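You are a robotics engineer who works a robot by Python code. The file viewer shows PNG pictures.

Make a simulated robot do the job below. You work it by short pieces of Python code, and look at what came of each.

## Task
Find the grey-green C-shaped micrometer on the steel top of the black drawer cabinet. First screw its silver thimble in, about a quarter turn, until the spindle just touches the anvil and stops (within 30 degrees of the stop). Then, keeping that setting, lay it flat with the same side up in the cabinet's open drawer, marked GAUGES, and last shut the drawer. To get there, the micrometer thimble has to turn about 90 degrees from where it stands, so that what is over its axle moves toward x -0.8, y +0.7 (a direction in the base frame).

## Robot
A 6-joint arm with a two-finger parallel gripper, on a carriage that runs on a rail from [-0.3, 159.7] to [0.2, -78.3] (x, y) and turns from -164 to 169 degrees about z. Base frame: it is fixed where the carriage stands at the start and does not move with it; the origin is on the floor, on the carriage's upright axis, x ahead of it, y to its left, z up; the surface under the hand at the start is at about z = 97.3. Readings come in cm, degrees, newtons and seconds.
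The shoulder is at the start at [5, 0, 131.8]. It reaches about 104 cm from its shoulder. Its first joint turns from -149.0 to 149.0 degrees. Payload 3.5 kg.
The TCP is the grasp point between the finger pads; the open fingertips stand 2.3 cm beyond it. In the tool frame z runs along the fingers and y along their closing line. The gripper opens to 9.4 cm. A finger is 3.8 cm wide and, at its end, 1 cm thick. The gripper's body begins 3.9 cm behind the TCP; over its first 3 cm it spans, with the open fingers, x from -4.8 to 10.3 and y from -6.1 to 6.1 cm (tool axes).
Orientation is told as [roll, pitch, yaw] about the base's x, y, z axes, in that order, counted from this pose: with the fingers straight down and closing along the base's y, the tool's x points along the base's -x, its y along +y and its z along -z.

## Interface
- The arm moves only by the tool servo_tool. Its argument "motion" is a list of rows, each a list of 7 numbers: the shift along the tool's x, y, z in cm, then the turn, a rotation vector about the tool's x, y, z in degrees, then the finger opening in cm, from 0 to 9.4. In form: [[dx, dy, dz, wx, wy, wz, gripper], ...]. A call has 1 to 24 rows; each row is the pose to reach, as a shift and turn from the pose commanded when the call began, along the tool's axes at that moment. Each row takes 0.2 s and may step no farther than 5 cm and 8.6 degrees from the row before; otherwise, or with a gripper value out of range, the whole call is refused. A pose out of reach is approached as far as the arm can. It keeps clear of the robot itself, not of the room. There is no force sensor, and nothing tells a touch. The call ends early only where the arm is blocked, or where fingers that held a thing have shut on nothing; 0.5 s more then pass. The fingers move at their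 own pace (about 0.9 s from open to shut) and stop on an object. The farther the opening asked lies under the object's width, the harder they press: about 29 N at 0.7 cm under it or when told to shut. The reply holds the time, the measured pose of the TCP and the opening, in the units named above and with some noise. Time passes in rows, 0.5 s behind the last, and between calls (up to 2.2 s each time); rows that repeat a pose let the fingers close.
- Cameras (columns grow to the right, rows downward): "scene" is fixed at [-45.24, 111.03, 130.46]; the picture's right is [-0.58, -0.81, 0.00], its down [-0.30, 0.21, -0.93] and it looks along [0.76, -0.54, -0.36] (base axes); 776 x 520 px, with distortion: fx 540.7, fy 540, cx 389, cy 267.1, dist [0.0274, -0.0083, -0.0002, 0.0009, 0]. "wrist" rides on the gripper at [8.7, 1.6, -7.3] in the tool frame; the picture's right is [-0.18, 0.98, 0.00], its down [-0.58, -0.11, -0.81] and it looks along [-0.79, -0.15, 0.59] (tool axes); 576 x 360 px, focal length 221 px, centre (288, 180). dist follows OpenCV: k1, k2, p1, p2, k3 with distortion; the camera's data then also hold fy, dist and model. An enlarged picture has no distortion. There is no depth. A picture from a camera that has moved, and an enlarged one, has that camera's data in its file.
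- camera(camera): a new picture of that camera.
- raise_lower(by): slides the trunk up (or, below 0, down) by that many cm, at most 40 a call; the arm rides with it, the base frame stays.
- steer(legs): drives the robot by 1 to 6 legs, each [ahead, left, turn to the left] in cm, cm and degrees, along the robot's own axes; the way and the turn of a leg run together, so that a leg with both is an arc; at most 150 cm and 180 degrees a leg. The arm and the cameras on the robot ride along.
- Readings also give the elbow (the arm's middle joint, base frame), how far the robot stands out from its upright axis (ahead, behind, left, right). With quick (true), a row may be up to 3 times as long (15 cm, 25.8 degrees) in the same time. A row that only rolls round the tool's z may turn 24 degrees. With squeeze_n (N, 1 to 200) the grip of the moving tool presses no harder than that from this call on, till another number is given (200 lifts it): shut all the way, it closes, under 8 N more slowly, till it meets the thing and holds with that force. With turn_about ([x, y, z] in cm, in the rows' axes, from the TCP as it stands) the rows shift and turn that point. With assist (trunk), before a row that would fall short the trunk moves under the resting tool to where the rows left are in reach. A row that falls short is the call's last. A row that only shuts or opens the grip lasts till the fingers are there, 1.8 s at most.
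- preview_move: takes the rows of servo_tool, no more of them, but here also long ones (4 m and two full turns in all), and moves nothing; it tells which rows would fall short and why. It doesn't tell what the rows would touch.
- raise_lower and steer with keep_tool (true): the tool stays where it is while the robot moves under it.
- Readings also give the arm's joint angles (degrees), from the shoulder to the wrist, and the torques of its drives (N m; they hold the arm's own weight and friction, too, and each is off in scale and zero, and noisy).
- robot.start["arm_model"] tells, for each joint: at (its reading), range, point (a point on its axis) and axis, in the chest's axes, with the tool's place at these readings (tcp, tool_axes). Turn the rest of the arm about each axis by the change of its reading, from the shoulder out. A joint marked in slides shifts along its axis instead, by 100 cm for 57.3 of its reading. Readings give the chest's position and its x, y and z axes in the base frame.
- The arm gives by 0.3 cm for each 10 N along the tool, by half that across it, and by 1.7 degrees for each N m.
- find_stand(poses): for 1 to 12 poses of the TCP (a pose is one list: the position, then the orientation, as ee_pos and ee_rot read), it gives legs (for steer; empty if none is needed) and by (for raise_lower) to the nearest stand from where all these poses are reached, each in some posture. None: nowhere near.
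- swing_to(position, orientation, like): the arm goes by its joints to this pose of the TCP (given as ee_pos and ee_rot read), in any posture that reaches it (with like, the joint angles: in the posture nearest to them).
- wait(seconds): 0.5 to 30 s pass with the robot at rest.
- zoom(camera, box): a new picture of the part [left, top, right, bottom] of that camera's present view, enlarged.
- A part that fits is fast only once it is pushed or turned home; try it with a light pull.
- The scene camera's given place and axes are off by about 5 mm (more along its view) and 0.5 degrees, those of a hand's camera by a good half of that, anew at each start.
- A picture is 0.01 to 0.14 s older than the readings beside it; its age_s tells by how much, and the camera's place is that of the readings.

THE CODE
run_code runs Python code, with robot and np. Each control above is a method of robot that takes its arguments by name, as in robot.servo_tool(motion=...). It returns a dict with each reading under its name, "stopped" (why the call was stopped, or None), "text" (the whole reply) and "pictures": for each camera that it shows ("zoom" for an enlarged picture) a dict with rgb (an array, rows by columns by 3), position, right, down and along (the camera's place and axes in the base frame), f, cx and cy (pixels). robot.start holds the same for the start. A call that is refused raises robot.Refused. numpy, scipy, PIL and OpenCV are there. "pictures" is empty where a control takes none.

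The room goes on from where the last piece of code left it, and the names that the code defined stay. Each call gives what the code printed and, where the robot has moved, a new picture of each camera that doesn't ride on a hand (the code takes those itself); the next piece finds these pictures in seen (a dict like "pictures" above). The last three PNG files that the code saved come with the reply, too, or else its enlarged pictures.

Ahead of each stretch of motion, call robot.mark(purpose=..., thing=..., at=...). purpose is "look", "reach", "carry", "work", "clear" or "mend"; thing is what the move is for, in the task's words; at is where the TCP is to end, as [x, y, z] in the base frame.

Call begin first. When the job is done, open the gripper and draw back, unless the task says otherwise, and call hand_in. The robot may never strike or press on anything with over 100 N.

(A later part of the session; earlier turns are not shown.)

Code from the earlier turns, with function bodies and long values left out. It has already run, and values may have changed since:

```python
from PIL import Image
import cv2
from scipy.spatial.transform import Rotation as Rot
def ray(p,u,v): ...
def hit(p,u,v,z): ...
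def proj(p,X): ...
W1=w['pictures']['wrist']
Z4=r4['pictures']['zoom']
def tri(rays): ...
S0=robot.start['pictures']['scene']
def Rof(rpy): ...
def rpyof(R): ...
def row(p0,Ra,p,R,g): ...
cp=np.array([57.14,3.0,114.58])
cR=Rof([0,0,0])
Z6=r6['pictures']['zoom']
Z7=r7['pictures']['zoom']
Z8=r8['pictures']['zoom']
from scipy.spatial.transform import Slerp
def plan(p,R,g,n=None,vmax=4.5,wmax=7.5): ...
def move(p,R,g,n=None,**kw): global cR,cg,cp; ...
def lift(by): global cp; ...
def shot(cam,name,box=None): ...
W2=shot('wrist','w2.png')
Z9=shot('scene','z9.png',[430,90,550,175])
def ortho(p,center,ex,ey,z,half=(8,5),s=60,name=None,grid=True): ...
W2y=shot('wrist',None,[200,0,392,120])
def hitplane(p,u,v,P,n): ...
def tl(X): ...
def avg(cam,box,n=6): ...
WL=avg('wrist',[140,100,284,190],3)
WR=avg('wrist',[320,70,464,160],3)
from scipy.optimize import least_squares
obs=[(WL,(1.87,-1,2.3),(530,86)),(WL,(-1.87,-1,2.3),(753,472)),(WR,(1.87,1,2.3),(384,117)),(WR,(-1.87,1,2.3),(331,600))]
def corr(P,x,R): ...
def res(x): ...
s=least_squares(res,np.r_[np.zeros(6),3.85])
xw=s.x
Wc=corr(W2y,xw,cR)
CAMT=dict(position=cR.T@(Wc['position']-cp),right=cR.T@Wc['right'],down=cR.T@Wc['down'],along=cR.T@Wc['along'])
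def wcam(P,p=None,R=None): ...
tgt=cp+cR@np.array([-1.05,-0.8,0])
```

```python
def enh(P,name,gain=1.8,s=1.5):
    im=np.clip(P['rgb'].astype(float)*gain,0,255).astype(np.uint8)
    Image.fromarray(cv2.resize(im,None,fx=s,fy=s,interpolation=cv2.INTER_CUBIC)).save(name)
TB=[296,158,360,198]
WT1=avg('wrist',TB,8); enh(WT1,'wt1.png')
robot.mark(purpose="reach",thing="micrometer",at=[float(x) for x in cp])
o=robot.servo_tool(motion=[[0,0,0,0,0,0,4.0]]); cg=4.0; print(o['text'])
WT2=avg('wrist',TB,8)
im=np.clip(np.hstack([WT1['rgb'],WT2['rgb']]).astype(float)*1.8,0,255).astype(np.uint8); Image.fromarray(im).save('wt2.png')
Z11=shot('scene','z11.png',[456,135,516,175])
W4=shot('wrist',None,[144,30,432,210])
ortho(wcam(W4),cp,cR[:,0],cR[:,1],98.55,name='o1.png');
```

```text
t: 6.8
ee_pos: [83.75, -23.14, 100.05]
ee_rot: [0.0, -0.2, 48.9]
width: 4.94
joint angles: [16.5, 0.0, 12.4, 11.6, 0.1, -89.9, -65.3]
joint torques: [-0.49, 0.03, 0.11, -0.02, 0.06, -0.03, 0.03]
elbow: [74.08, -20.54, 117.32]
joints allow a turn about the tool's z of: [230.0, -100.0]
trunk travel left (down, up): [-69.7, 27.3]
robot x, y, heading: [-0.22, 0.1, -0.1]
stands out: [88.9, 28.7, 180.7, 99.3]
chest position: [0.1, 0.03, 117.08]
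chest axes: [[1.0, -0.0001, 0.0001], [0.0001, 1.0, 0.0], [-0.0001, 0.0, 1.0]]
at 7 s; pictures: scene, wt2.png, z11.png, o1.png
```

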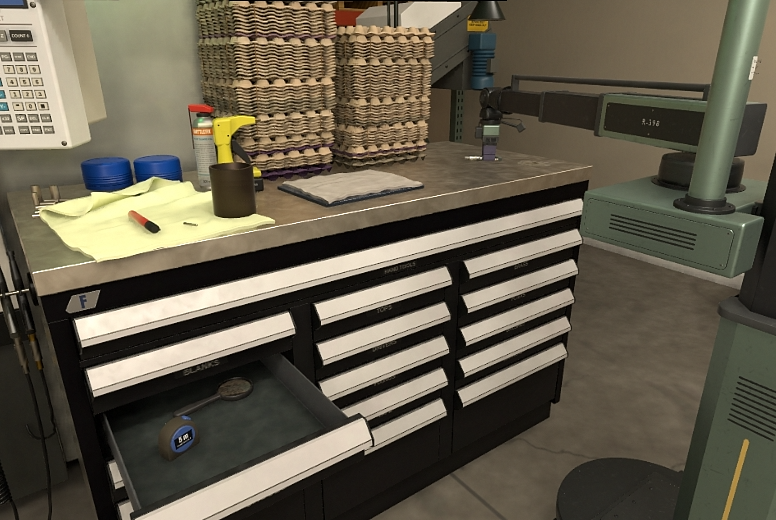

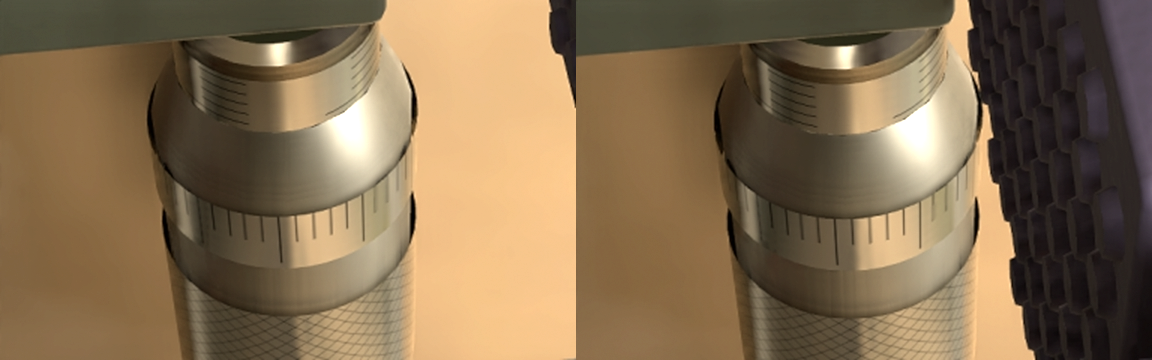

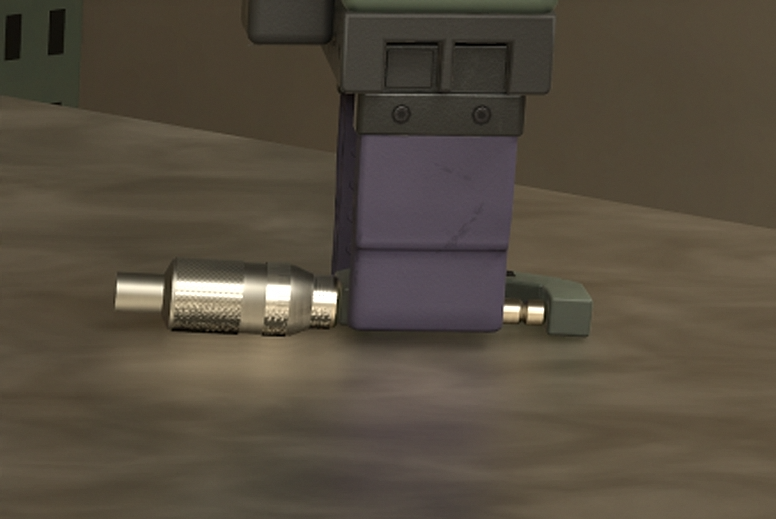

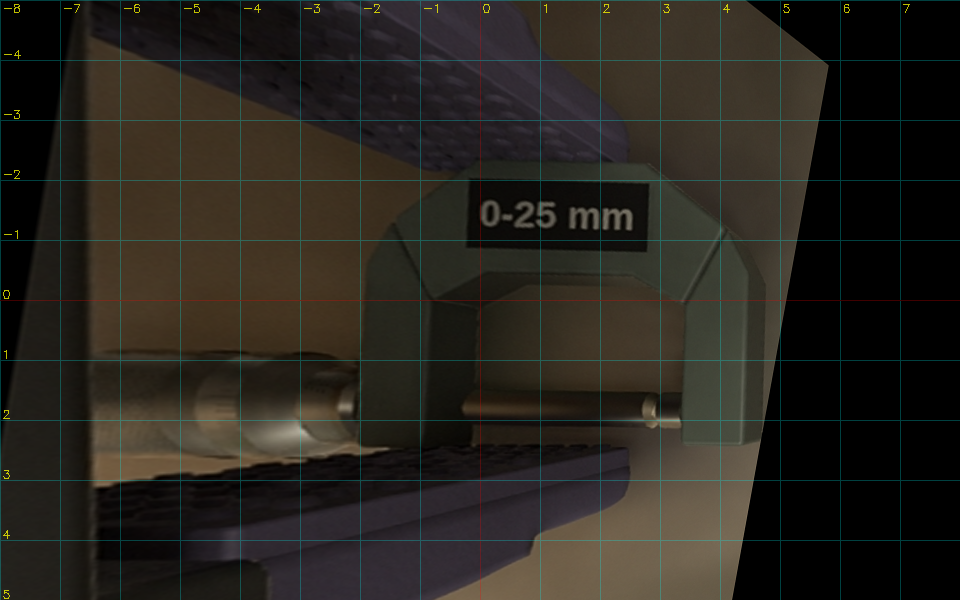

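```python
end=cp+cR@np.array([0,1.9,0.12])
robot.mark(purpose="work",thing="micrometer thimble",at=[float(x) for x in end])
o=lift(-0.12)
WT3=avg('wrist',TB,8)
o=move(cp+cR@np.array([0,1.0,0]),cR,4.0,n=6)
WT4=avg('wrist',TB,8)
def panel(Ps,name,gain=1.8):
    ims=[np.clip(P['rgb'].astype(float)*gain,0,255).astype(np.uint8) for P in Ps]
    if len(ims)%2: ims.append(ims[0]*0)
    Image.fromarray(np.vstack([np.hstack(ims[i:i+2]) for i in range(0,len(ims),2)])).save(name)
panel([WT1,WT2,WT3,WT4],'wt.png')
Z12=shot('scene','z12.png',[456,135,516,175])
```

```text
t: 7.4
ee_pos: [83.74, -23.13, 100.04]
ee_rot: [-0.2, -0.1, 49.0]
width: 4.91
joint angles: [16.4, 0.0, 12.4, 11.6, 0.0, -89.9, -65.3]
joint torques: [-1.71, 0.01, -0.83, -1.03, 0.38, -0.26, 0.03]
elbow: [74.43, -20.59, 116.87]
trunk travel left (down, up): [-69.6, 27.4]
robot x, y, heading: [-0.22, 0.1, -0.1]
stands out: [88.9, 28.7, 180.8, 99.3]
chest position: [-0.06, -0.09, 117.06]
chest axes: [[1.0, -0.0002, 0.0009], [0.0002, 1.0, -0.0001], [-0.0009, 0.0001, 1.0]]
t: 8.9
ee_pos: [82.85, -22.69, 99.95]
ee_rot: [-0.2, -0.1, 48.9]
width: 4.9
joint angles: [16.2, 0.0, 12.2, 11.4, 0.1, -89.8, -65.2]
joint torques: [-0.24, 0.01, -2.92, -2.81, 0.12, -0.5, 0.06]
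elbow: [73.0, -19.65, 117.09]
joints allow a turn about the tool's z of: [230.0, -100.0]
trunk travel left (down, up): [-69.6, 27.4]
robot x, y, heading: [-0.22, 0.1, -0.1]
stands out: [88.2, 28.7, 180.7, 99.3]
chest position: [-0.05, -0.07, 117.05]
chest axes: [[1.0, 0.0001, 0.0008], [-0.0001, 1.0, -0.0002], [-0.0008, 0.0002, 1.0]]
at 9 s; pictures: scene, wt.png, z12.png
```

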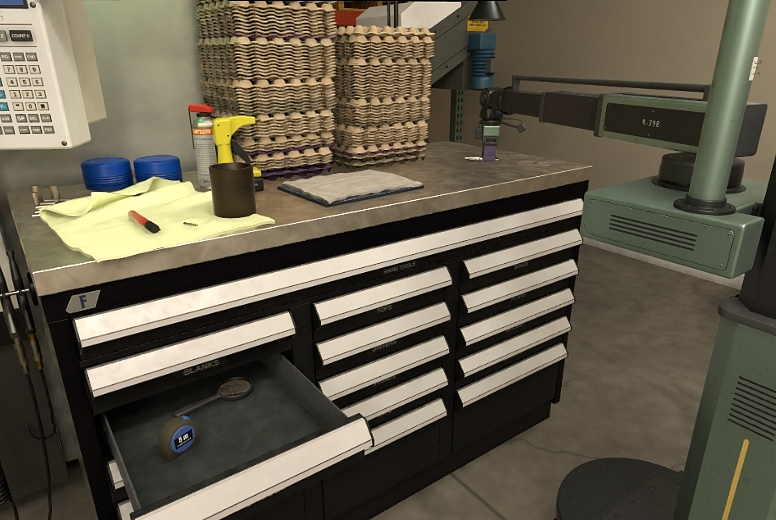

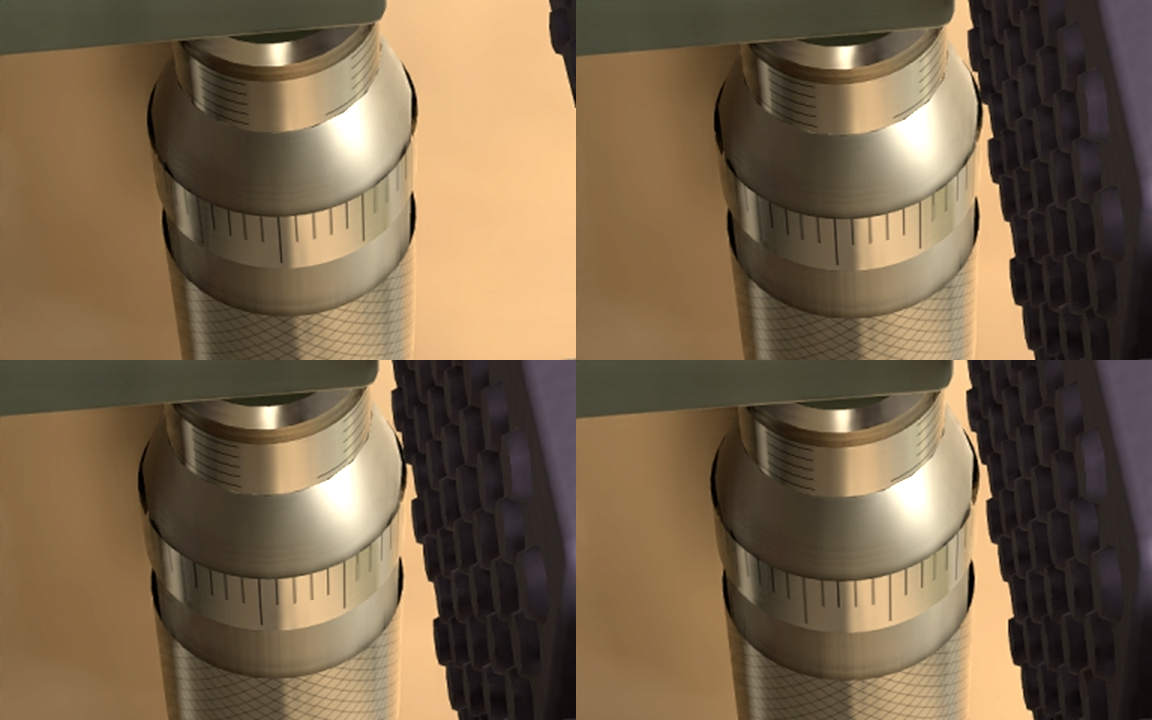

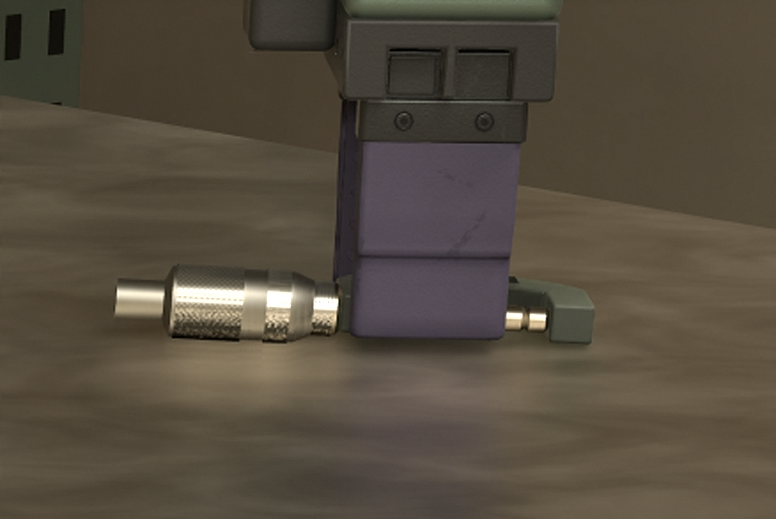

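```python
robot.mark(purpose="work",thing="micrometer thimble",at=[float(x) for x in cp+cR@np.array([0,0.85,0])])
o=move(cp+cR@np.array([0,0.85,0]),cR,4.0,n=7)
WT5=avg('wrist',TB,8)
panel([WT1,WT3,WT4,WT5],'wt.png')
Z13=shot('scene','z13.png',[456,135,516,175])
```

```text
t: 10.4
ee_pos: [82.33, -22.01, 99.84]
ee_rot: [-0.3, -0.2, 48.8]
width: 4.9
joint angles: [15.9, 0.0, 11.9, 11.1, 0.1, -89.8, -64.7]
joint torques: [-1.53, 0.01, -3.76, -3.65, 0.29, -0.69, -0.04]
elbow: [72.62, -19.38, 117.01]
joints allow a turn about the tool's z of: [230.0, -100.0]
trunk travel left (down, up): [-69.6, 27.4]
robot x, y, heading: [-0.22, 0.1, -0.1]
stands out: [87.6, 28.7, 180.7, 99.3]
chest position: [-0.02, -0.09, 117.05]
chest axes: [[1.0, 0.0, 0.0006], [0.0, 1.0, 0.0], [-0.0006, 0.0, 1.0]]
at 10 s; pictures: scene, wt.png, z13.png
```

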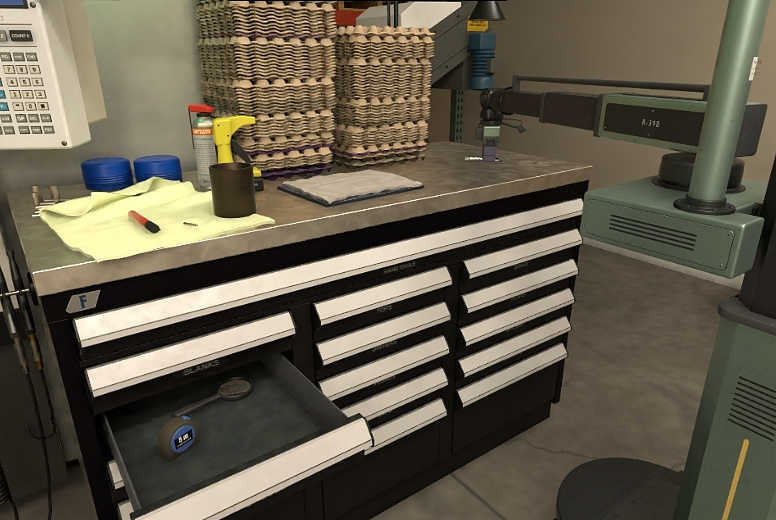

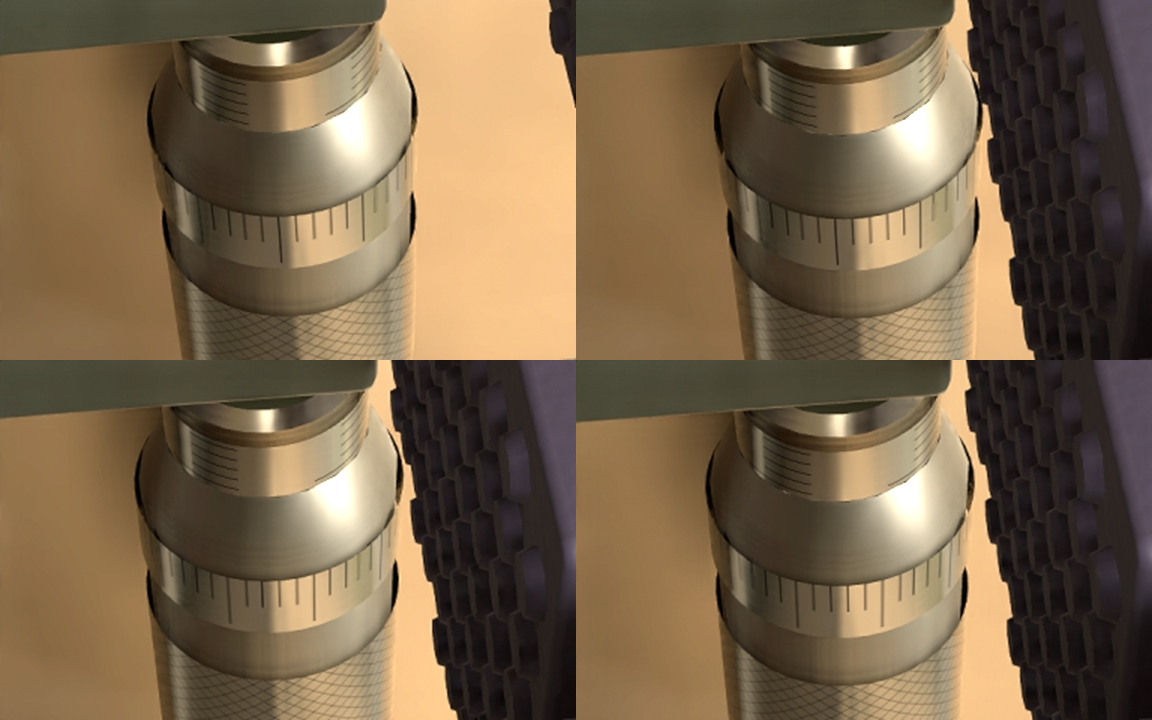

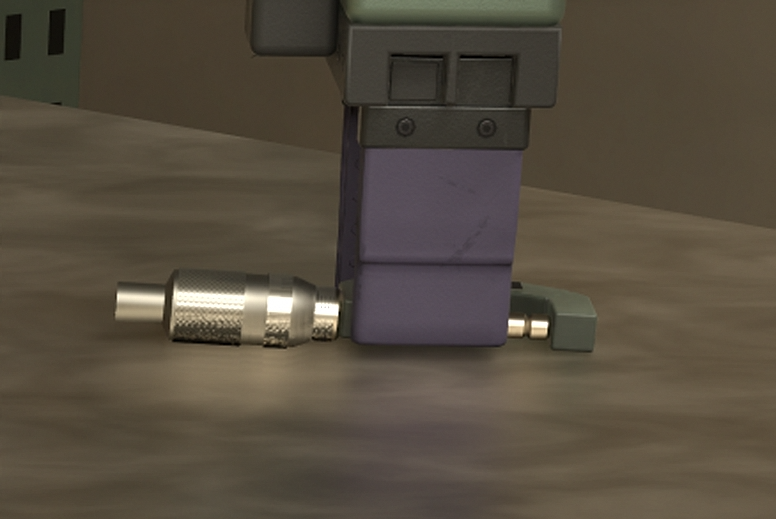

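```python
W1c=wcam(W1,np.array([57.14,3,114.58]),Rof([0,0,0]))
print('edge by wrist',hit(W1c,0,73.5,97.25),hit(W1c,335,0.5,97.25), hit(W1c,0,142,97.25), hit(W1c,105,213,97.25))
p9=np.array([82.35,-23.42,114.58]); R9=Rof([0,0,48.8])
E1=hit(W1c,0,73.5,97.25);E2=hit(W1c,335,0.5,97.25)
I3=np.eye(3)
def res2(x):
    e=[]
    e+=list((proj(corr(Z9,x,I3),p9+R9@np.array([-1.9,4.8,2.3]))-(384,155))/2)
    e+=list((proj(corr(Z9,x,I3),p9+R9@np.array([1.9,4.8,2.3]))-(458.5,155.5))/2)
    for P,uv in ((Z6,(380,330.5)),(Z6,(0,403)),(Z8,(40,37)),(Z8,(205,4))):
        X=hit(corr(P,x,I3),*uv,97.25); e.append((X[0]-(x[6]+x[7]*X[1]))/0.4)
    for E in (E1,E2): e.append((E[0]-(x[6]+x[7]*E[1]))/0.25)
    return np.r_[e,x[:3]/0.6,x[3:6]/0.5,x[7]/0.004]
s=least_squares(res2,np.r_[np.zeros(6),56,0]); print(s.x.round(3),s.fun.round(2)); xs=s.x
sc=lambda P: corr(P,xs,I3)
print('corner',hit(sc(Z8),40,37,97.25), hit(sc(Z6),386,329.5,97.25))
for xf in (57,58,59):
    print('xf',xf)
    A=hitplane(sc(Z7),283,165,[xf,0,0],I3[0]); B=hitplane(sc(Z8),228,306,[xf,0,0],I3[0]); print(' side top R',A.round(1),'L',B.round(1))
    print(' side front R',hit(sc(Z7),490,358,A[2]).round(1),' L',hit(sc(Z8),298,494,B[2]).round(1))
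    F=hitplane(sc(Z7),420,388,A+[0,0.3,0],I3[1]); print(' floor',F.round(1),hitplane(sc(Z7),222,186,A+[0,0.3,0],I3[1]).round(1))
    print(' tape',hit(sc(Z8),357,402,F[2]).round(1),hit(sc(Z8),415,364,F[2]).round(1),hit(sc(Z8),336,386,F[2]).round(1),' lens',hit(sc(Z8),488,255,F[2]+1.5).round(1),hit(sc(Z8),366,308,F[2]+1).round(1))
    print(' cab corner',hitplane(sc(Z8),62,72,[xf,0,0],I3[0]).round(1))
```

```text
edge by wrist [ 56.25431921 -30.19424344  97.25      ] [56.28481515  7.1853775  97.25      ] [ 64.76220991 -43.26351732  97.25      ] [ 87.56843207 -46.80758213  97.25      ]
[-1.4200e-01 -4.2000e-02  4.6000e-02  4.1300e-01 -1.4900e-01 -4.5700e-01
  5.6282e+01 -0.0000e+00] [ 0.08 -0.01 -0.08 -0.19 -0.24  1.06 -0.59  0.01 -0.17  0.02 -0.24 -0.07
  0.08  0.83 -0.3  -0.91 -0.12]
corner [ 55.9916336  113.16716081  97.25      ] [ 56.12306974 -41.62884415  97.25      ]
xf 57
 side top R [57.  68.1 66.9] L [ 57.  104.6  66.8]
 side front R [28.1 67.9 66.9]  L [ 28.3 104.8  66.8]
 floor [36.6 68.4 59.5] [69.3 68.4 59.2]
 tape [45.3 96.9 59.5] [47.5 90.8 59.5] [48.8 97.9 59.5]  lens [59.1 78.6 61. ] [58.1 92.4 60.5]
 cab corner [ 57.  112.4  93.6]
xf 58
 side top R [58.  67.6 66.3] L [ 58.  104.6  66.2]
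 side front R [28.8 67.4 66.3]  L [ 29.  104.7  66.2]
 floor [37.4 67.9 58.8] [70.4 67.9 58.5]
 tape [46.2 96.8 58.8] [48.4 90.6 58.8] [49.7 97.8 58.8]  lens [60.2 78.3 60.3] [59.2 92.2 59.8]
 cab corner [ 58.  112.4  93.2]
xf 59
 side top R [59.  67.2 65.6] L [ 59.  104.5  65.6]
 side front R [29.5 67.  65.6]  L [ 29.8 104.7  65.6]
 floor [38.2 67.5 58.1] [71.5 67.5 57.8]
 tape [47.1 96.6 58.1] [49.3 90.4 58.1] [50.7 97.7 58.1]  lens [61.2 78.  59.6] [60.2 92.  59.1]
 cab corner [ 59.  112.4  92.8]
at 10 s; pictures: none, as the robot has not moved
```

```python
S0c=sc(S0)
print('pad',[hit(S0c,u,v,97.25).round(0) for u,v in ((278,189),(328,207),(424,187))],'mug',hit(S0c,235,214,97.25).round(0))
def plan_trap(p,R,g,n=24,ramp=(0.37,0.7)):
    p=np.array(p,float)
    v=np.r_[ramp,np.ones(n-2*len(ramp)),ramp[::-1]]; S=np.cumsum(v)/v.sum(); S[-1]=1
    sl=Slerp([0,1],Rot.from_matrix([cR,R]))
    return [row(cp,cR,cp+(p-cp)*s,sl(s).as_matrix(),cg+(g-cg)*s) for s in S]
Rt=Rof([0,0,0])
rows=plan_trap([42.5,78,cp[2]],Rt,4.0)
print(np.linalg.norm(np.diff(np.array(rows)[:,:3],axis=0),axis=1).max())
pv=robot.preview_move(motion=rows); print(pv['text'])
if 'every row' in pv['text']:
    robot.mark(purpose="carry",thing="micrometer",at=[42.5,78,61.5])
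    o=lift(6)
    WT6=avg('wrist',TB,4)
    panel([WT5,WT6],'wt.png')
    Z14=shot('scene','z14.png',[446,110,536,170])
```

```text
pad [array([88., 52., 97.]), array([63., 50., 97.]), array([66., 19., 97.])] mug [71. 70. 97.]
4.856230032127446
every row is in reach
t: 11.7
ee_pos: [82.18, -21.86, 105.88]
ee_rot: [-0.1, 0.0, 48.7]
width: 4.9
joint angles: [15.9, 0.0, 11.9, 11.1, 0.0, -89.9, -64.7]
joint torques: [0.11, 0.02, -0.14, 0.02, 0.0, -0.05, 0.01]
elbow: [72.23, -19.09, 122.93]
trunk travel left (down, up): [-75.6, 21.4]
robot x, y, heading: [-0.22, 0.1, -0.1]
stands out: [87.6, 28.7, 180.7, 99.3]
chest position: [-0.06, -0.03, 123.13]
chest axes: [[1.0, 0.0, -0.0002], [0.0, 1.0, 0.0], [0.0002, 0.0, 1.0]]
at 12 s; pictures: scene, wt.png, z14.png
```

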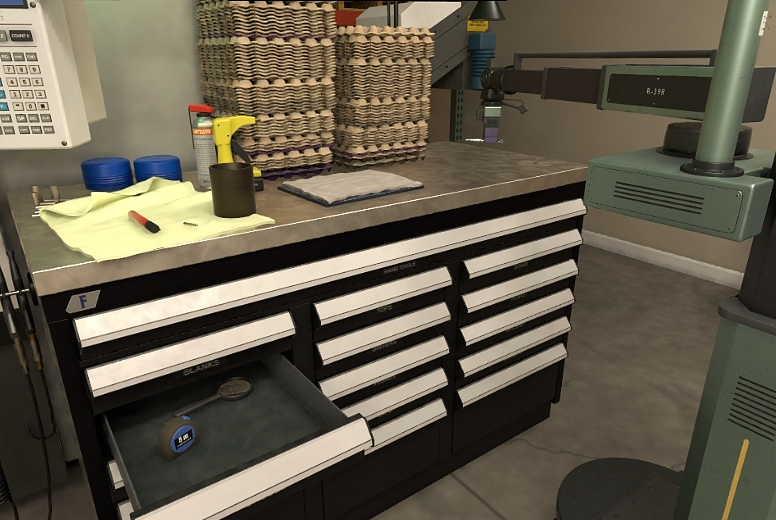

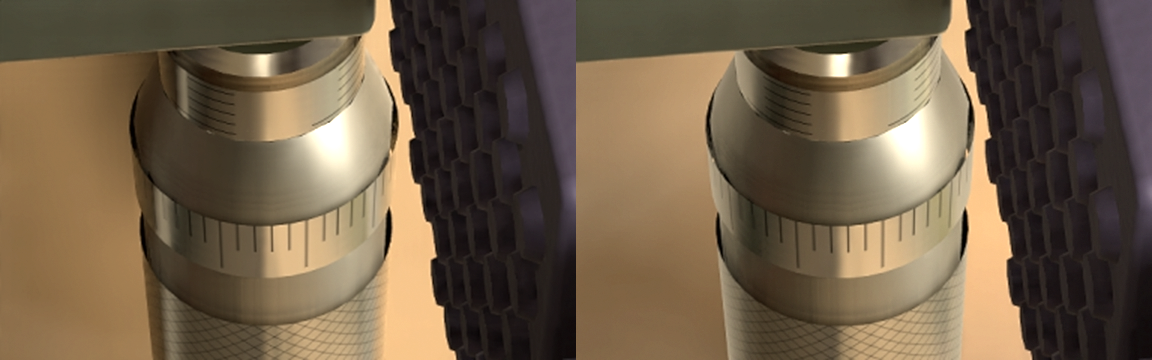

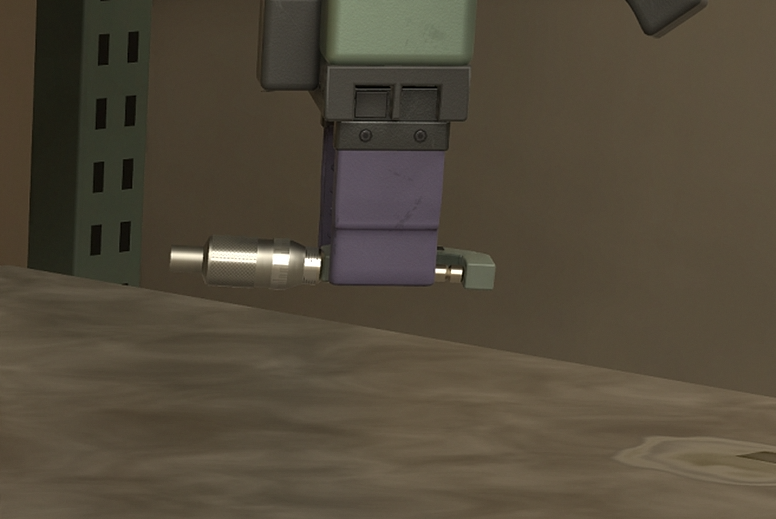

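```python
pt=np.array([42.5,78,cp[2]])
o=robot.servo_tool(motion=plan_trap(pt,Rt,4.0)); print(o['text'],o['stopped']); cp=pt; cR=Rt
W5=shot('wrist','w5.png'); p5=cp.copy()
W5z=shot('wrist','w5z.png',[144,0,432,180])
Z15=shot('scene','z15.png',[160,100,400,260])
```

```text
t: 16.9
ee_pos: [42.39, 78.06, 105.91]
ee_rot: [0.0, 0.0, 0.1]
width: 4.9
joint angles: [-64.4, 0.0, 13.6, 13.0, 0.0, -90.1, 64.3]
joint torques: [0.41, 0.02, 0.09, 0.07, 0.1, 0.1, -0.03]
elbow: [38.15, 68.86, 123.12]
joints allow a turn about the tool's z of: [100.0, -230.0]
trunk travel left (down, up): [-75.6, 21.4]
robot x, y, heading: [-0.22, 0.1, -0.1]
stands out: [47.3, 28.7, 180.7, 99.3]
chest position: [-0.08, -0.02, 123.13]
chest axes: [[1.0, 0.0, -0.0001], [0.0, 1.0, 0.0], [0.0001, 0.0, 1.0]] None
at 17 s; pictures: scene, w5.png, w5z.png, z15.png
```

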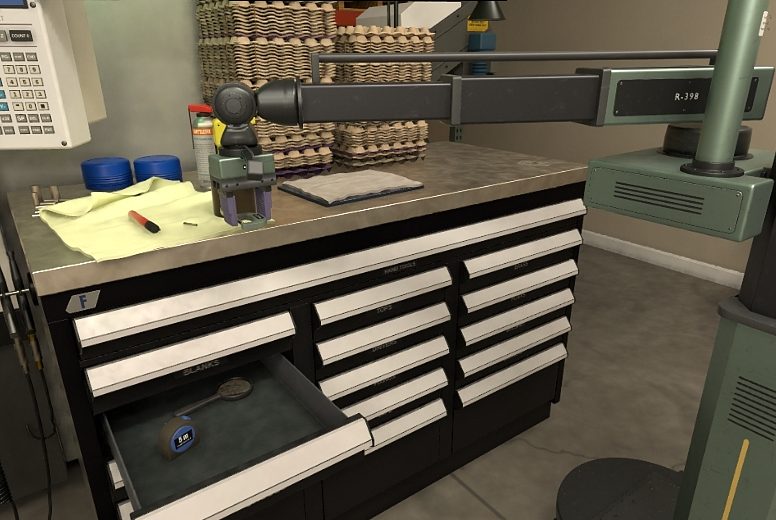

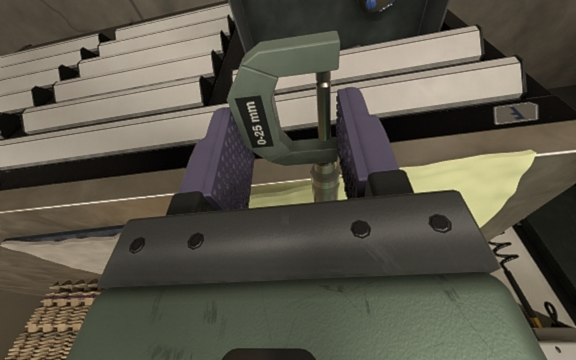

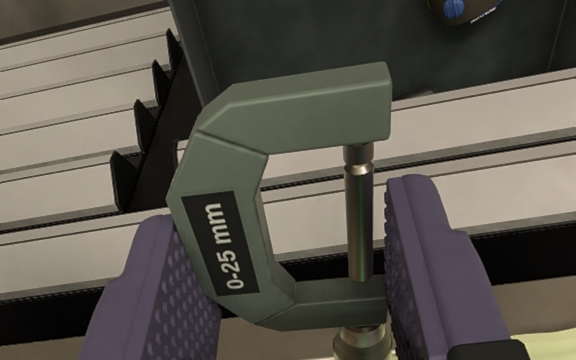

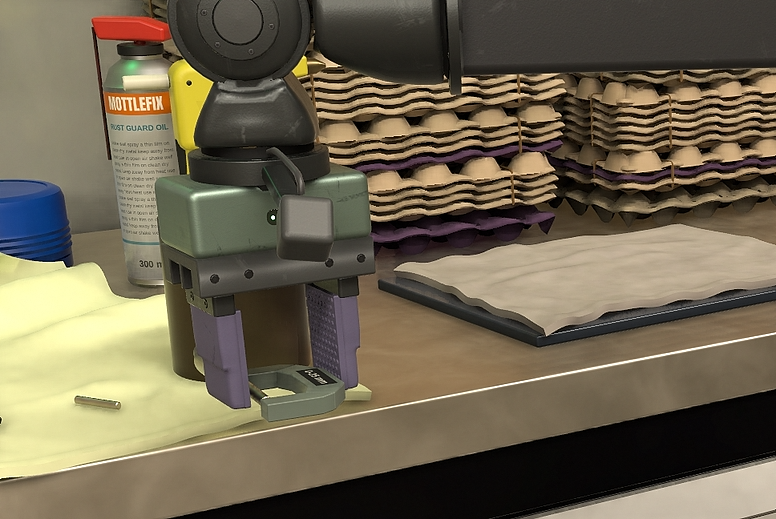

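```python
W5c=wcam(W5)
print('h1',tri([ray(W5c,520,57),ray(sc(Z8),184,174)]))
print('h2',tri([ray(W5c,479,27),ray(sc(Z8),207,273)]))
print('F',tri([ray(W5c,517,112),ray(sc(Z8),185,82)]))
print('tape button',tri([ray(wcam(W5z),455,9),ray(sc(Z8),390,316)]))
print('finger check',proj(sc(Z15),cp+cR@np.array([1.9,2.5,2.3])),proj(sc(Z15),cp+cR@np.array([1.9,-3.5,2.3])))
W5b=shot('wrist','w5b.png',[400,0,560,130])
```

```text
h1 (array([ 53.16114021, 105.80138804,  83.42418378]), [np.float64(0.003162816603846432), np.float64(0.0031628166038606157)])
h2 (array([ 53.44322522, 105.88639029,  73.10050883]), [np.float64(0.024645127904132938), np.float64(0.024645127904135748)])
F (array([ 56.30405748, 103.7820232 ,  90.28635209]), [np.float64(0.2729626628131825), np.float64(0.2729626628131825)])
tape button (array([50.65625392, 91.55940122, 63.64041531]), [np.float64(0.09674935307172869), np.float64(0.09674935307172479)])
finger check [250.50860518 413.37718342] [357.47041595 393.35973577]
at 17 s; pictures: w5b.png
```

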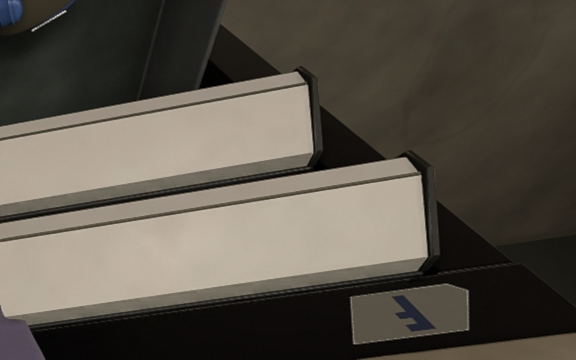

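```python
o=lift(-40); print(o['stopped'])
W6=shot('wrist','w6.png'); p6=cp.copy()
Z16=shot('scene','z16.png',[170,360,380,500])
W6z=avg('wrist',[336,0,576,150],3); enh(W6z,'w6z.png',2.0,2)
```

```text
t: 21.9
ee_pos: [42.39, 78.07, 65.97]
ee_rot: [0.0, 0.0, 0.1]
width: 4.9
joint angles: [-64.4, 0.0, 13.6, 13.0, 0.0, -90.1, 64.3]
joint torques: [0.11, 0.02, -0.11, -0.18, 0.03, 0.04, 0.0]
elbow: [38.12, 68.66, 83.08]
trunk travel left (down, up): [-35.6, 61.4]
robot x, y, heading: [-0.22, 0.1, -0.1]
stands out: [47.4, 28.7, 180.7, 99.3]
chest position: [-0.02, -0.03, 83.11]
chest axes: [[1.0, 0.0, -0.0001], [0.0, 1.0, -0.0001], [0.0001, 0.0001, 1.0]]
None
at 22 s; pictures: scene, w6.png, z16.png, w6z.png
```

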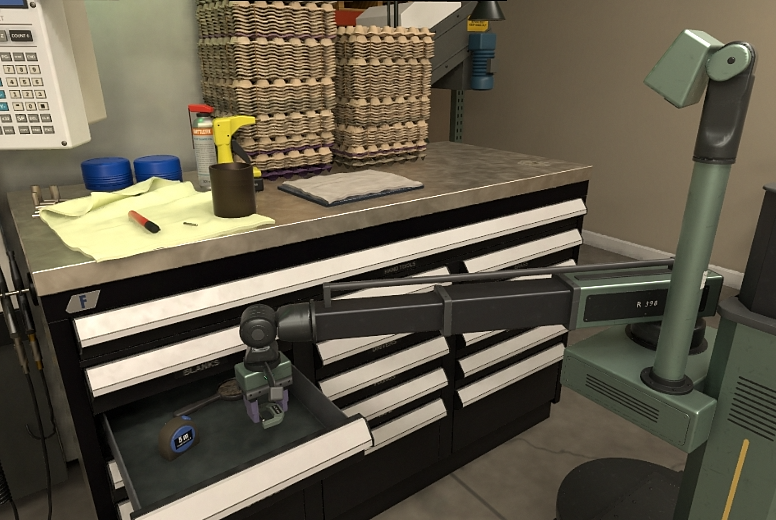

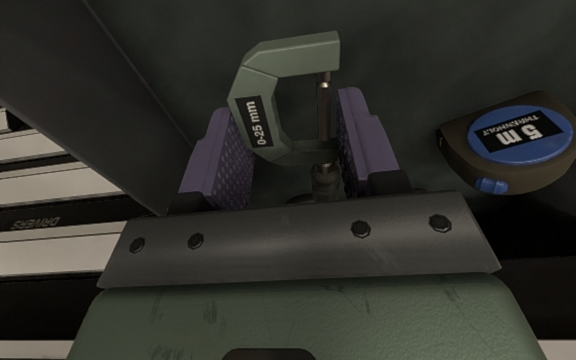

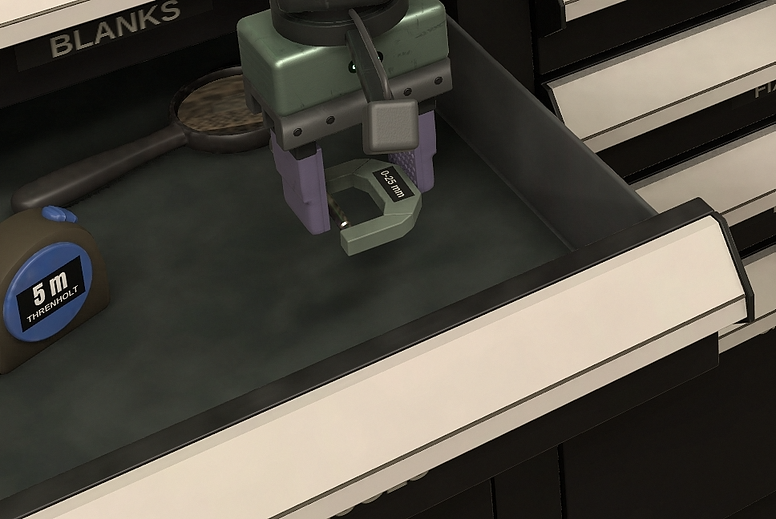

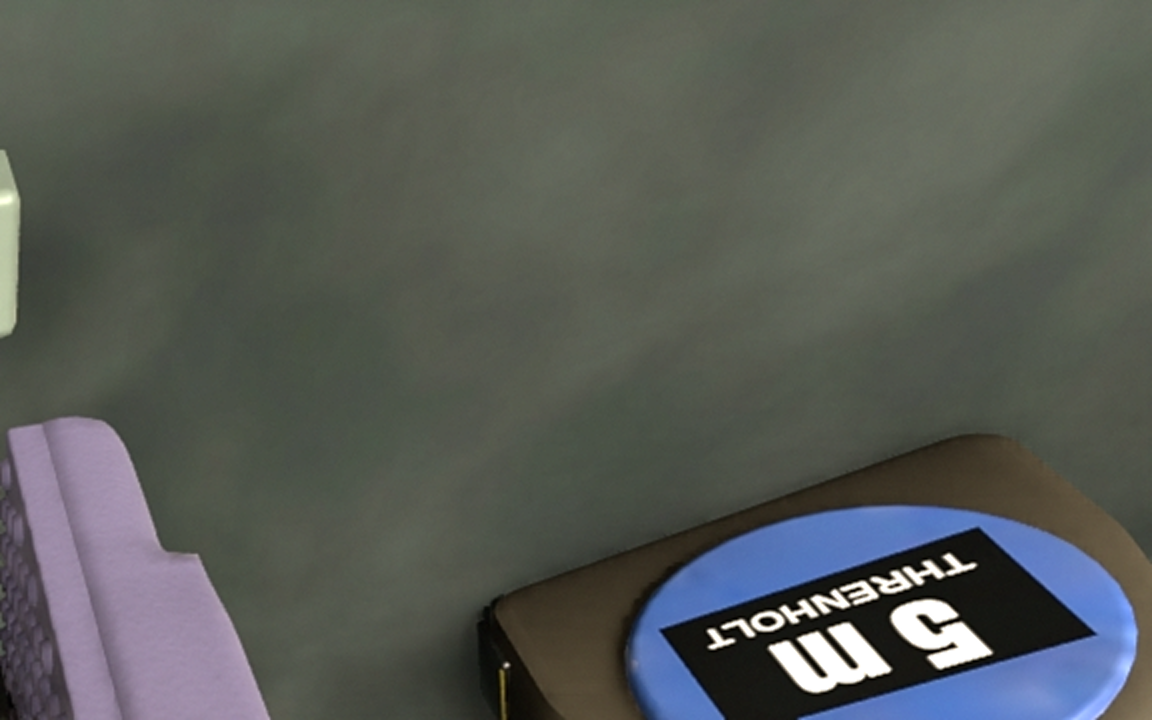

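```python
Z17=avg('scene',[150,408,230,462],4); enh(Z17,'z17.png',1.6,1.5)
Z18=avg('scene',[230,385,310,439],4); enh(Z18,'z18.png',1.6,1.5)
W6y=avg('wrist',[200,20,392,140],3); enh(W6y,'w6y.png',1.4,2)
```

```text
at 22 s; pictures: z17.png, z18.png, w6y.png
```

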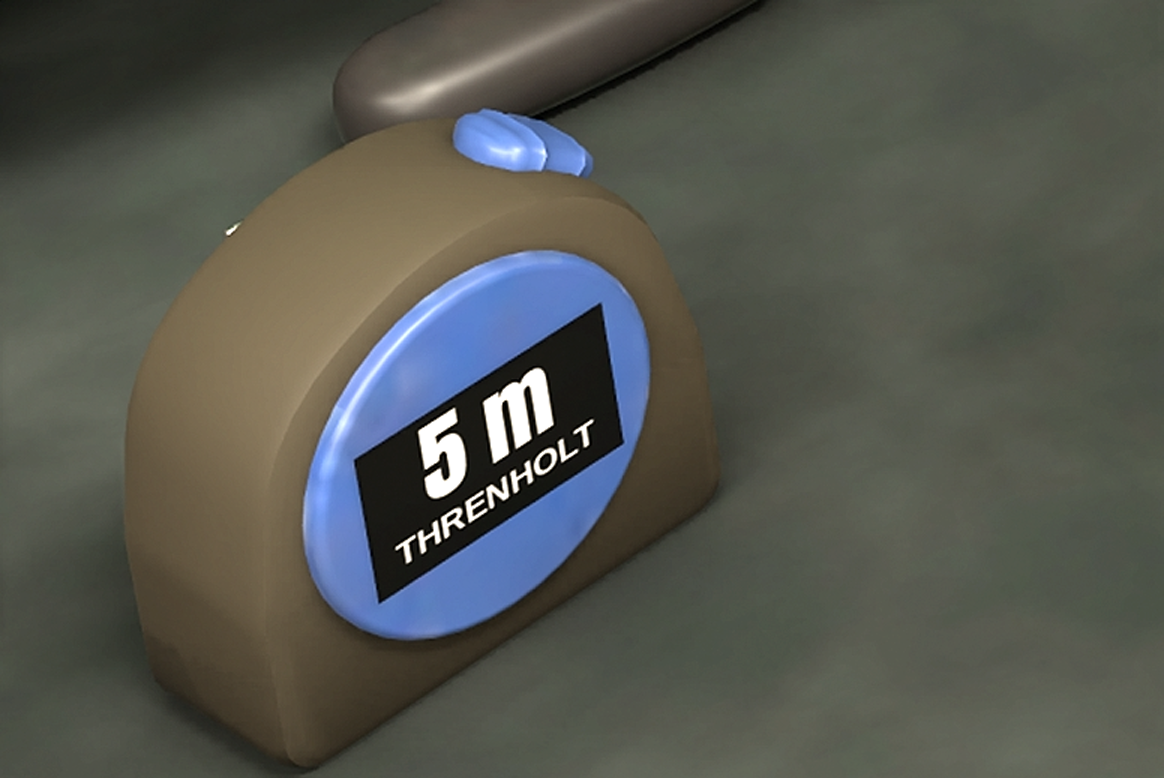

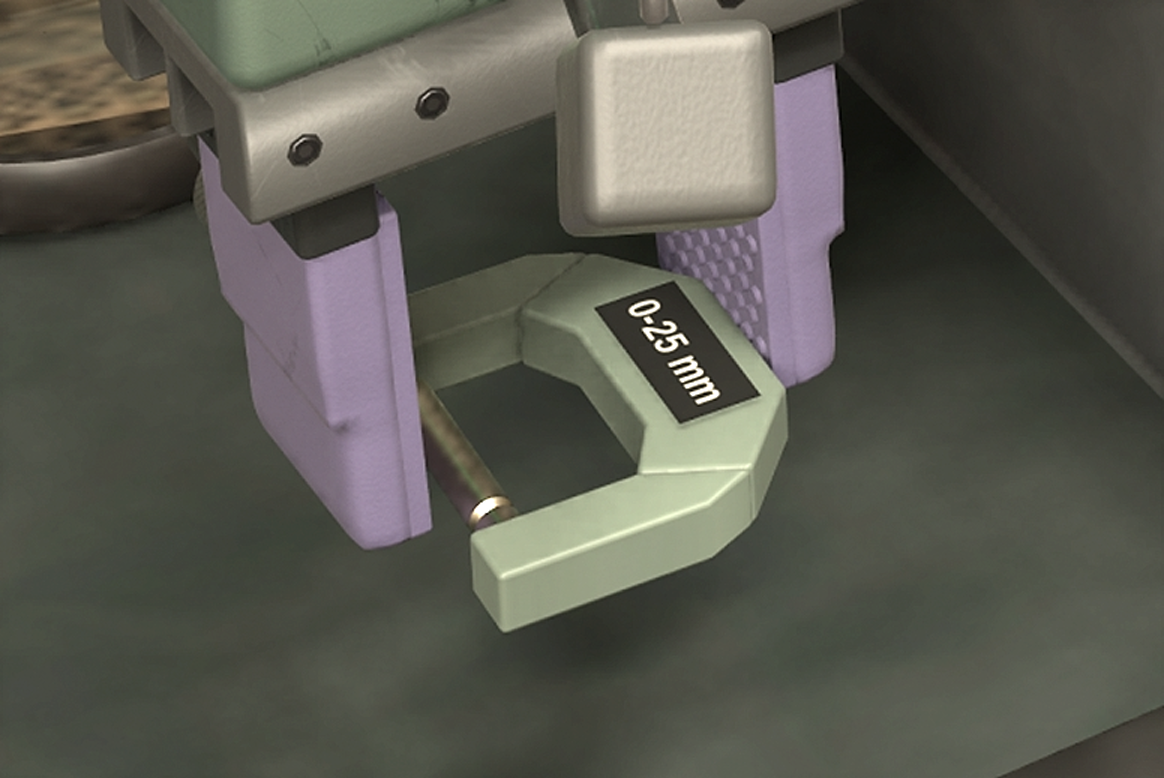

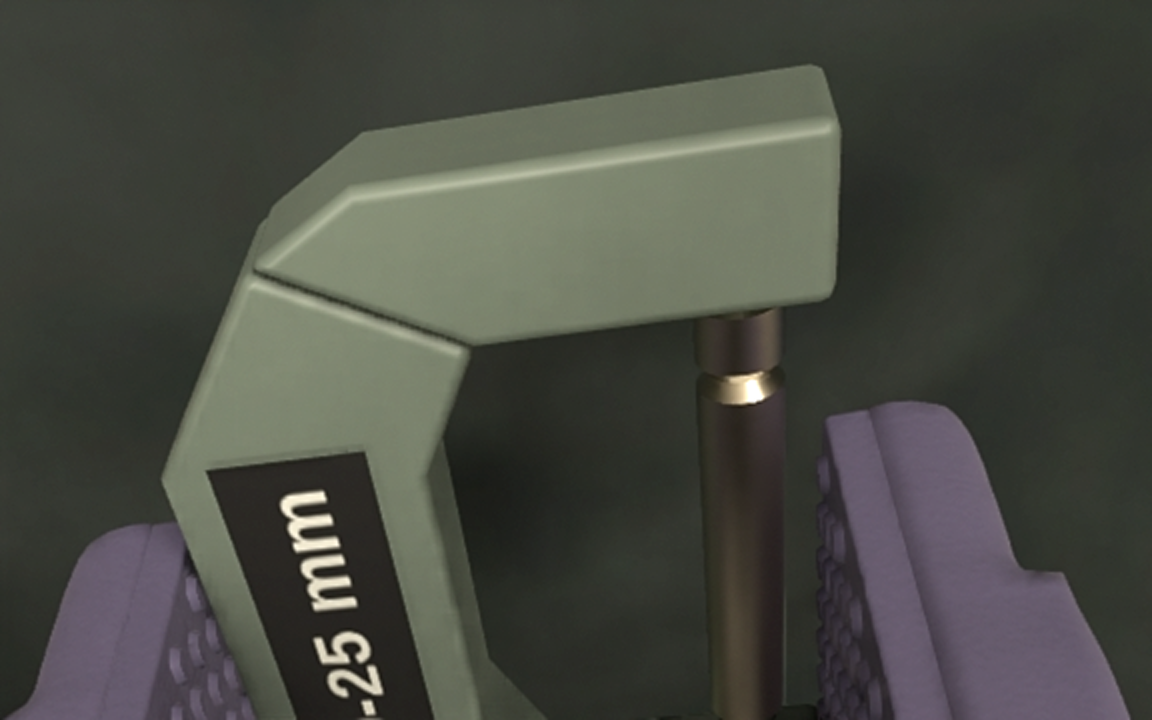

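```python
def res3(x):
    e=list(res2(x))
    e+=list((1.5*proj(corr(Z18,x,I3),p6+[-0.05,0.03,0]+Rt@np.array([1.87,2.55,2.3]))-(431,528))/5)
    e+=list((proj(corr(Z15,x,I3),p5+[-0.07,0.03,0]+Rt@np.array([1.87,2.55,2.3]))-(250,406))/2)
    return np.array(e)
s=least_squares(res3,xs); print(s.x.round(3),s.fun.round(2)); xs=s.x
print(1.5*proj(sc(Z18),p6+Rt@np.array([1.87,2.55,2.3])), 2*proj(wcam(W6y),p6+Rt@np.array([1.87,2.55,2.3])))
def T(a,b,A=W6z,B=Z17):
    X,e=tri([ray(wcam(A,p6+[-0.05,0.03,0],Rt),a[0]/2,a[1]/2),ray(sc(B),b[0]/1.5,b[1]/1.5)]); return X.round(2),round(e[0],3)
print('label',T((979,527),(380,603)),T((660,630),(624,442)),T((1097,634),(355,461)))
print('foot',T((975,433),(312,768)),T((503,595),(712,500)))
print('mic',T((207,471),(761,396),W6y,Z18),T((365,451),(680,423),W6y,Z18),T((820,65),(506,633),W6y,Z18))
# floor/side junction line: in the wrist picture and the scene picture, a line along x
def line_x(r1,r2):
    (o1,d1),(o2,d2)=r1,r2
    t=np.linalg.solve(np.array([d1[1:],-d2[1:]]).T,o2[1:]-o1[1:]); return (o1+t[0]*d1).round(2),(o2+t[1]*d2).round(2)
print('junction',line_x(ray(wcam(W6),125,57),ray(sc(Z18),1000/1.5,243/1.5)))
print('side top',line_x(ray(wcam(W6),60,142),ray(sc(Z16),620,180)))
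```

```text
[-5.0100e-01  1.0200e-01 -2.6500e-01  3.0800e-01 -1.9700e-01 -4.0200e-01
  5.6089e+01 -6.0000e-03] [ 0.11 -0.02 -0.12 -0.16 -0.37  0.69 -1.21 -0.58 -0.03  0.95 -0.84  0.17
 -0.44  0.62 -0.39 -0.8  -1.44  0.2   0.18 -0.    1.22]
[432.59547884 526.22969667] [824.6444664  418.64269683]
label (array([47.32, 95.16, 59.46]), np.float64(0.006)) (array([48.65, 91.49, 59.49]), np.float64(0.006)) (array([47.28, 95.15, 61.82]), np.float64(0.005))
foot (array([47.34, 96.36, 57.31]), np.float64(0.003)) (array([49.57, 90.26, 57.3 ]), np.float64(0.019))
mic (array([39.79, 76.03, 64.17]), np.float64(0.006)) (array([39.78, 77.24, 64.27]), np.float64(0.009)) (array([38.25, 80.57, 63.27]), np.float64(0.021))
junction (array([38.88, 69.09, 59.76]), array([46.84, 69.09, 59.76]))
side top (array([40.13, 66.96, 64.97]), array([33.46, 66.96, 64.97]))
at 22 s; pictures: none, as the robot has not moved
```

```python
print('front inner at most',hit(sc(Z16),655,213,65.0))
robot.mark(purpose="carry",thing="micrometer",at=[42.5,78,60.0])
o=lift(-5.87); print(o['stopped'])
WT7=avg('wrist',TB,6); panel([WT6,WT7],'wt.png')
Z19=avg('scene',[230,400,320,460],3); enh(Z19,'z19.png',1.5,1.3)
W7=shot('wrist','w7.png'); p7=cp.copy()
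```

```text
front inner at most [29.88650101 66.97080362 65.        ]
t: 23.0
ee_pos: [42.52, 77.94, 60.05]
ee_rot: [0.0, -0.1, 0.1]
width: 4.9
joint angles: [-64.4, 0.0, 13.6, 13.0, -0.1, -90.0, 64.3]
joint torques: [-0.11, 0.01, 0.54, 0.44, 0.02, 0.02, 0.03]
elbow: [38.06, 68.9, 77.09]
trunk travel left (down, up): [-29.7, 67.3]
robot x, y, heading: [-0.22, 0.1, -0.1]
stands out: [47.4, 28.7, 180.7, 99.3]
chest position: [0.06, 0.02, 77.26]
chest axes: [[1.0, 0.0, 0.0], [0.0, 1.0, 0.0], [0.0, 0.0, 1.0]]
None
at 23 s; pictures: scene, wt.png, z19.png, w7.png
```

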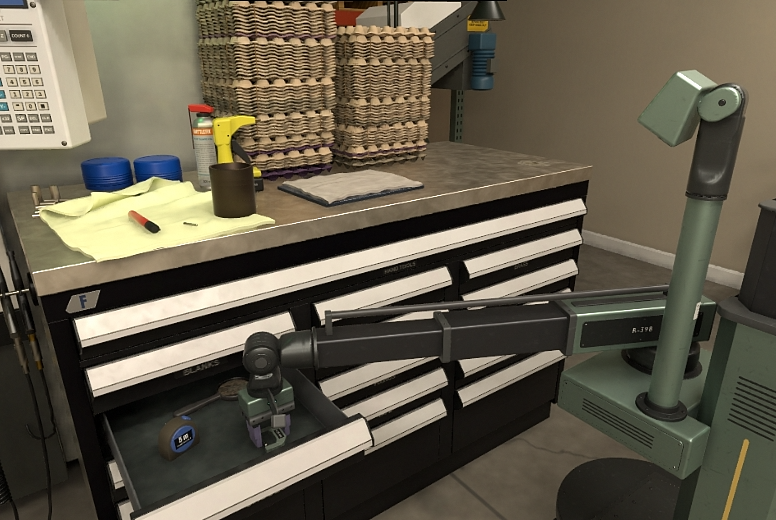

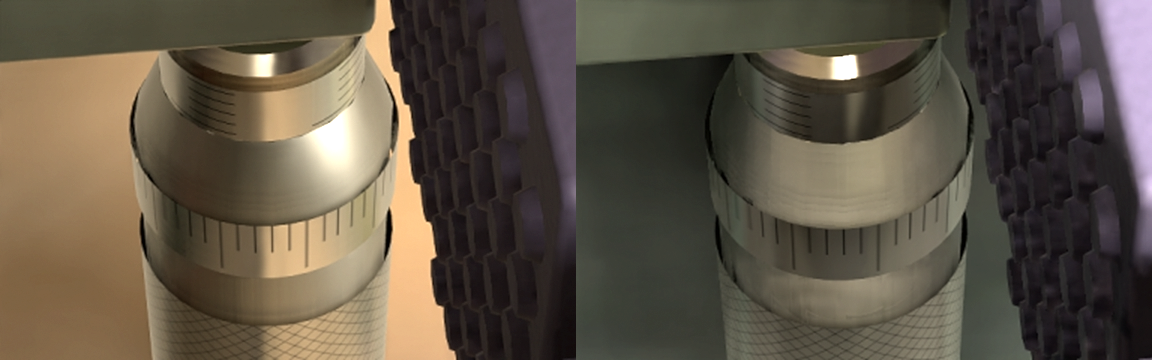

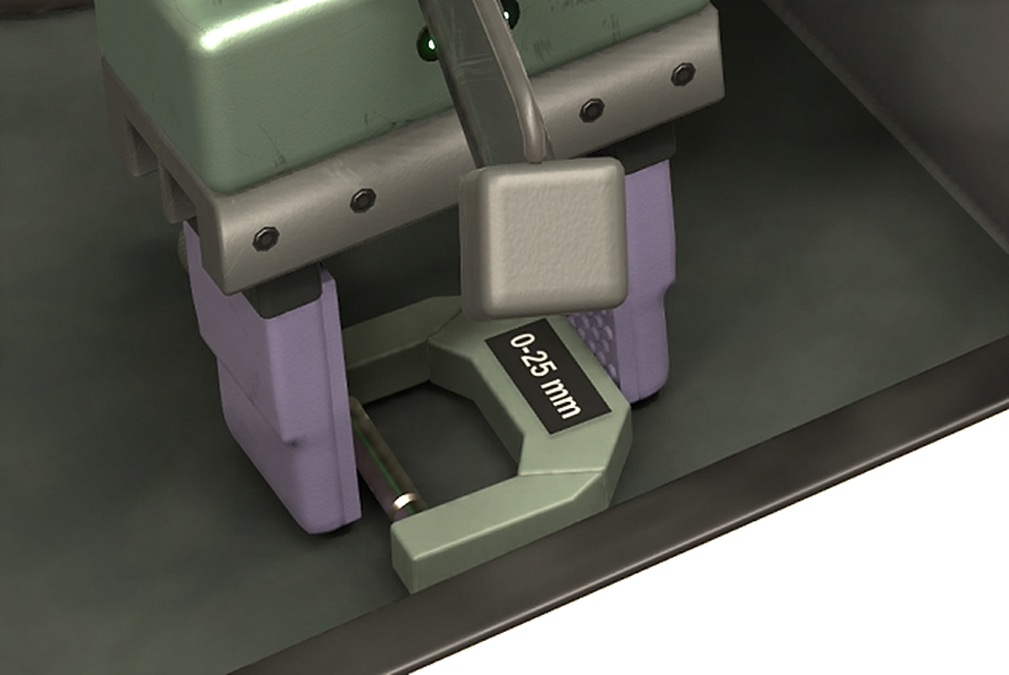

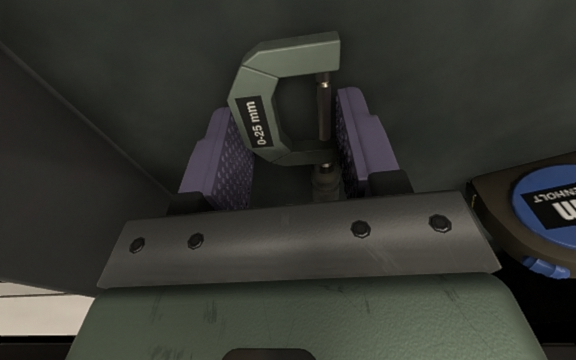

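```python
robot.mark(purpose="clear",thing="micrometer",at=[42.5,78,70.5])
o=robot.servo_tool(motion=[[0,0,0,0,0,0,7.0]]); cg=7.0; print(o['width'])
WT8=avg('wrist',TB,6); panel([WT6,WT8],'wt.png')
o=lift(10.5)
W8=shot('wrist','w8.png'); p8=cp.copy()
Z20=shot('scene','z20.png',[140,330,400,504])
W5bc=wcam(W5b,p5,Rt)
for a,b in (((298,70),(207,273)),((308,84),(204,260)),((311,152),(197,225)),((305,165),(191,215))):
    print(tri([ray(W5bc,*a),ray(sc(Z8),*b)]))
```

```text
7.02
t: 25.8
ee_pos: [42.42, 78.15, 70.52]
ee_rot: [0.0, -0.1, 0.1]
width: 7.02
joint angles: [-64.4, 0.0, 13.6, 13.0, -0.1, -90.0, 64.3]
joint torques: [0.09, 0.02, 0.02, -0.03, 0.03, 0.03, 0.01]
elbow: [38.0, 69.03, 87.69]
trunk travel left (down, up): [-40.2, 56.8]
robot x, y, heading: [-0.22, 0.1, -0.1]
stands out: [47.4, 28.7, 180.7, 99.3]
chest position: [-0.01, 0.02, 87.73]
chest axes: [[1.0, 0.0, 0.0], [0.0, 1.0, 0.0], [0.0, 0.0, 1.0]]
(array([ 53.50521673, 105.86324382,  72.49688511]), [np.float64(0.17324947214047431), np.float64(0.17324947214043931)])
(array([ 53.73043112, 105.86659642,  73.78712453]), [np.float64(0.1396322038626), np.float64(0.13963220386263087)])
(array([ 56.09937303, 105.77122272,  76.36535994]), [np.float64(0.06746034880279422), np.float64(0.0674603488027994)])
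(array([ 56.78630925, 105.79859965,  76.87645763]), [np.float64(0.26812930829430154), np.float64(0.2681293082943086)])
at 26 s; pictures: scene, wt.png, w8.png, z20.png
```

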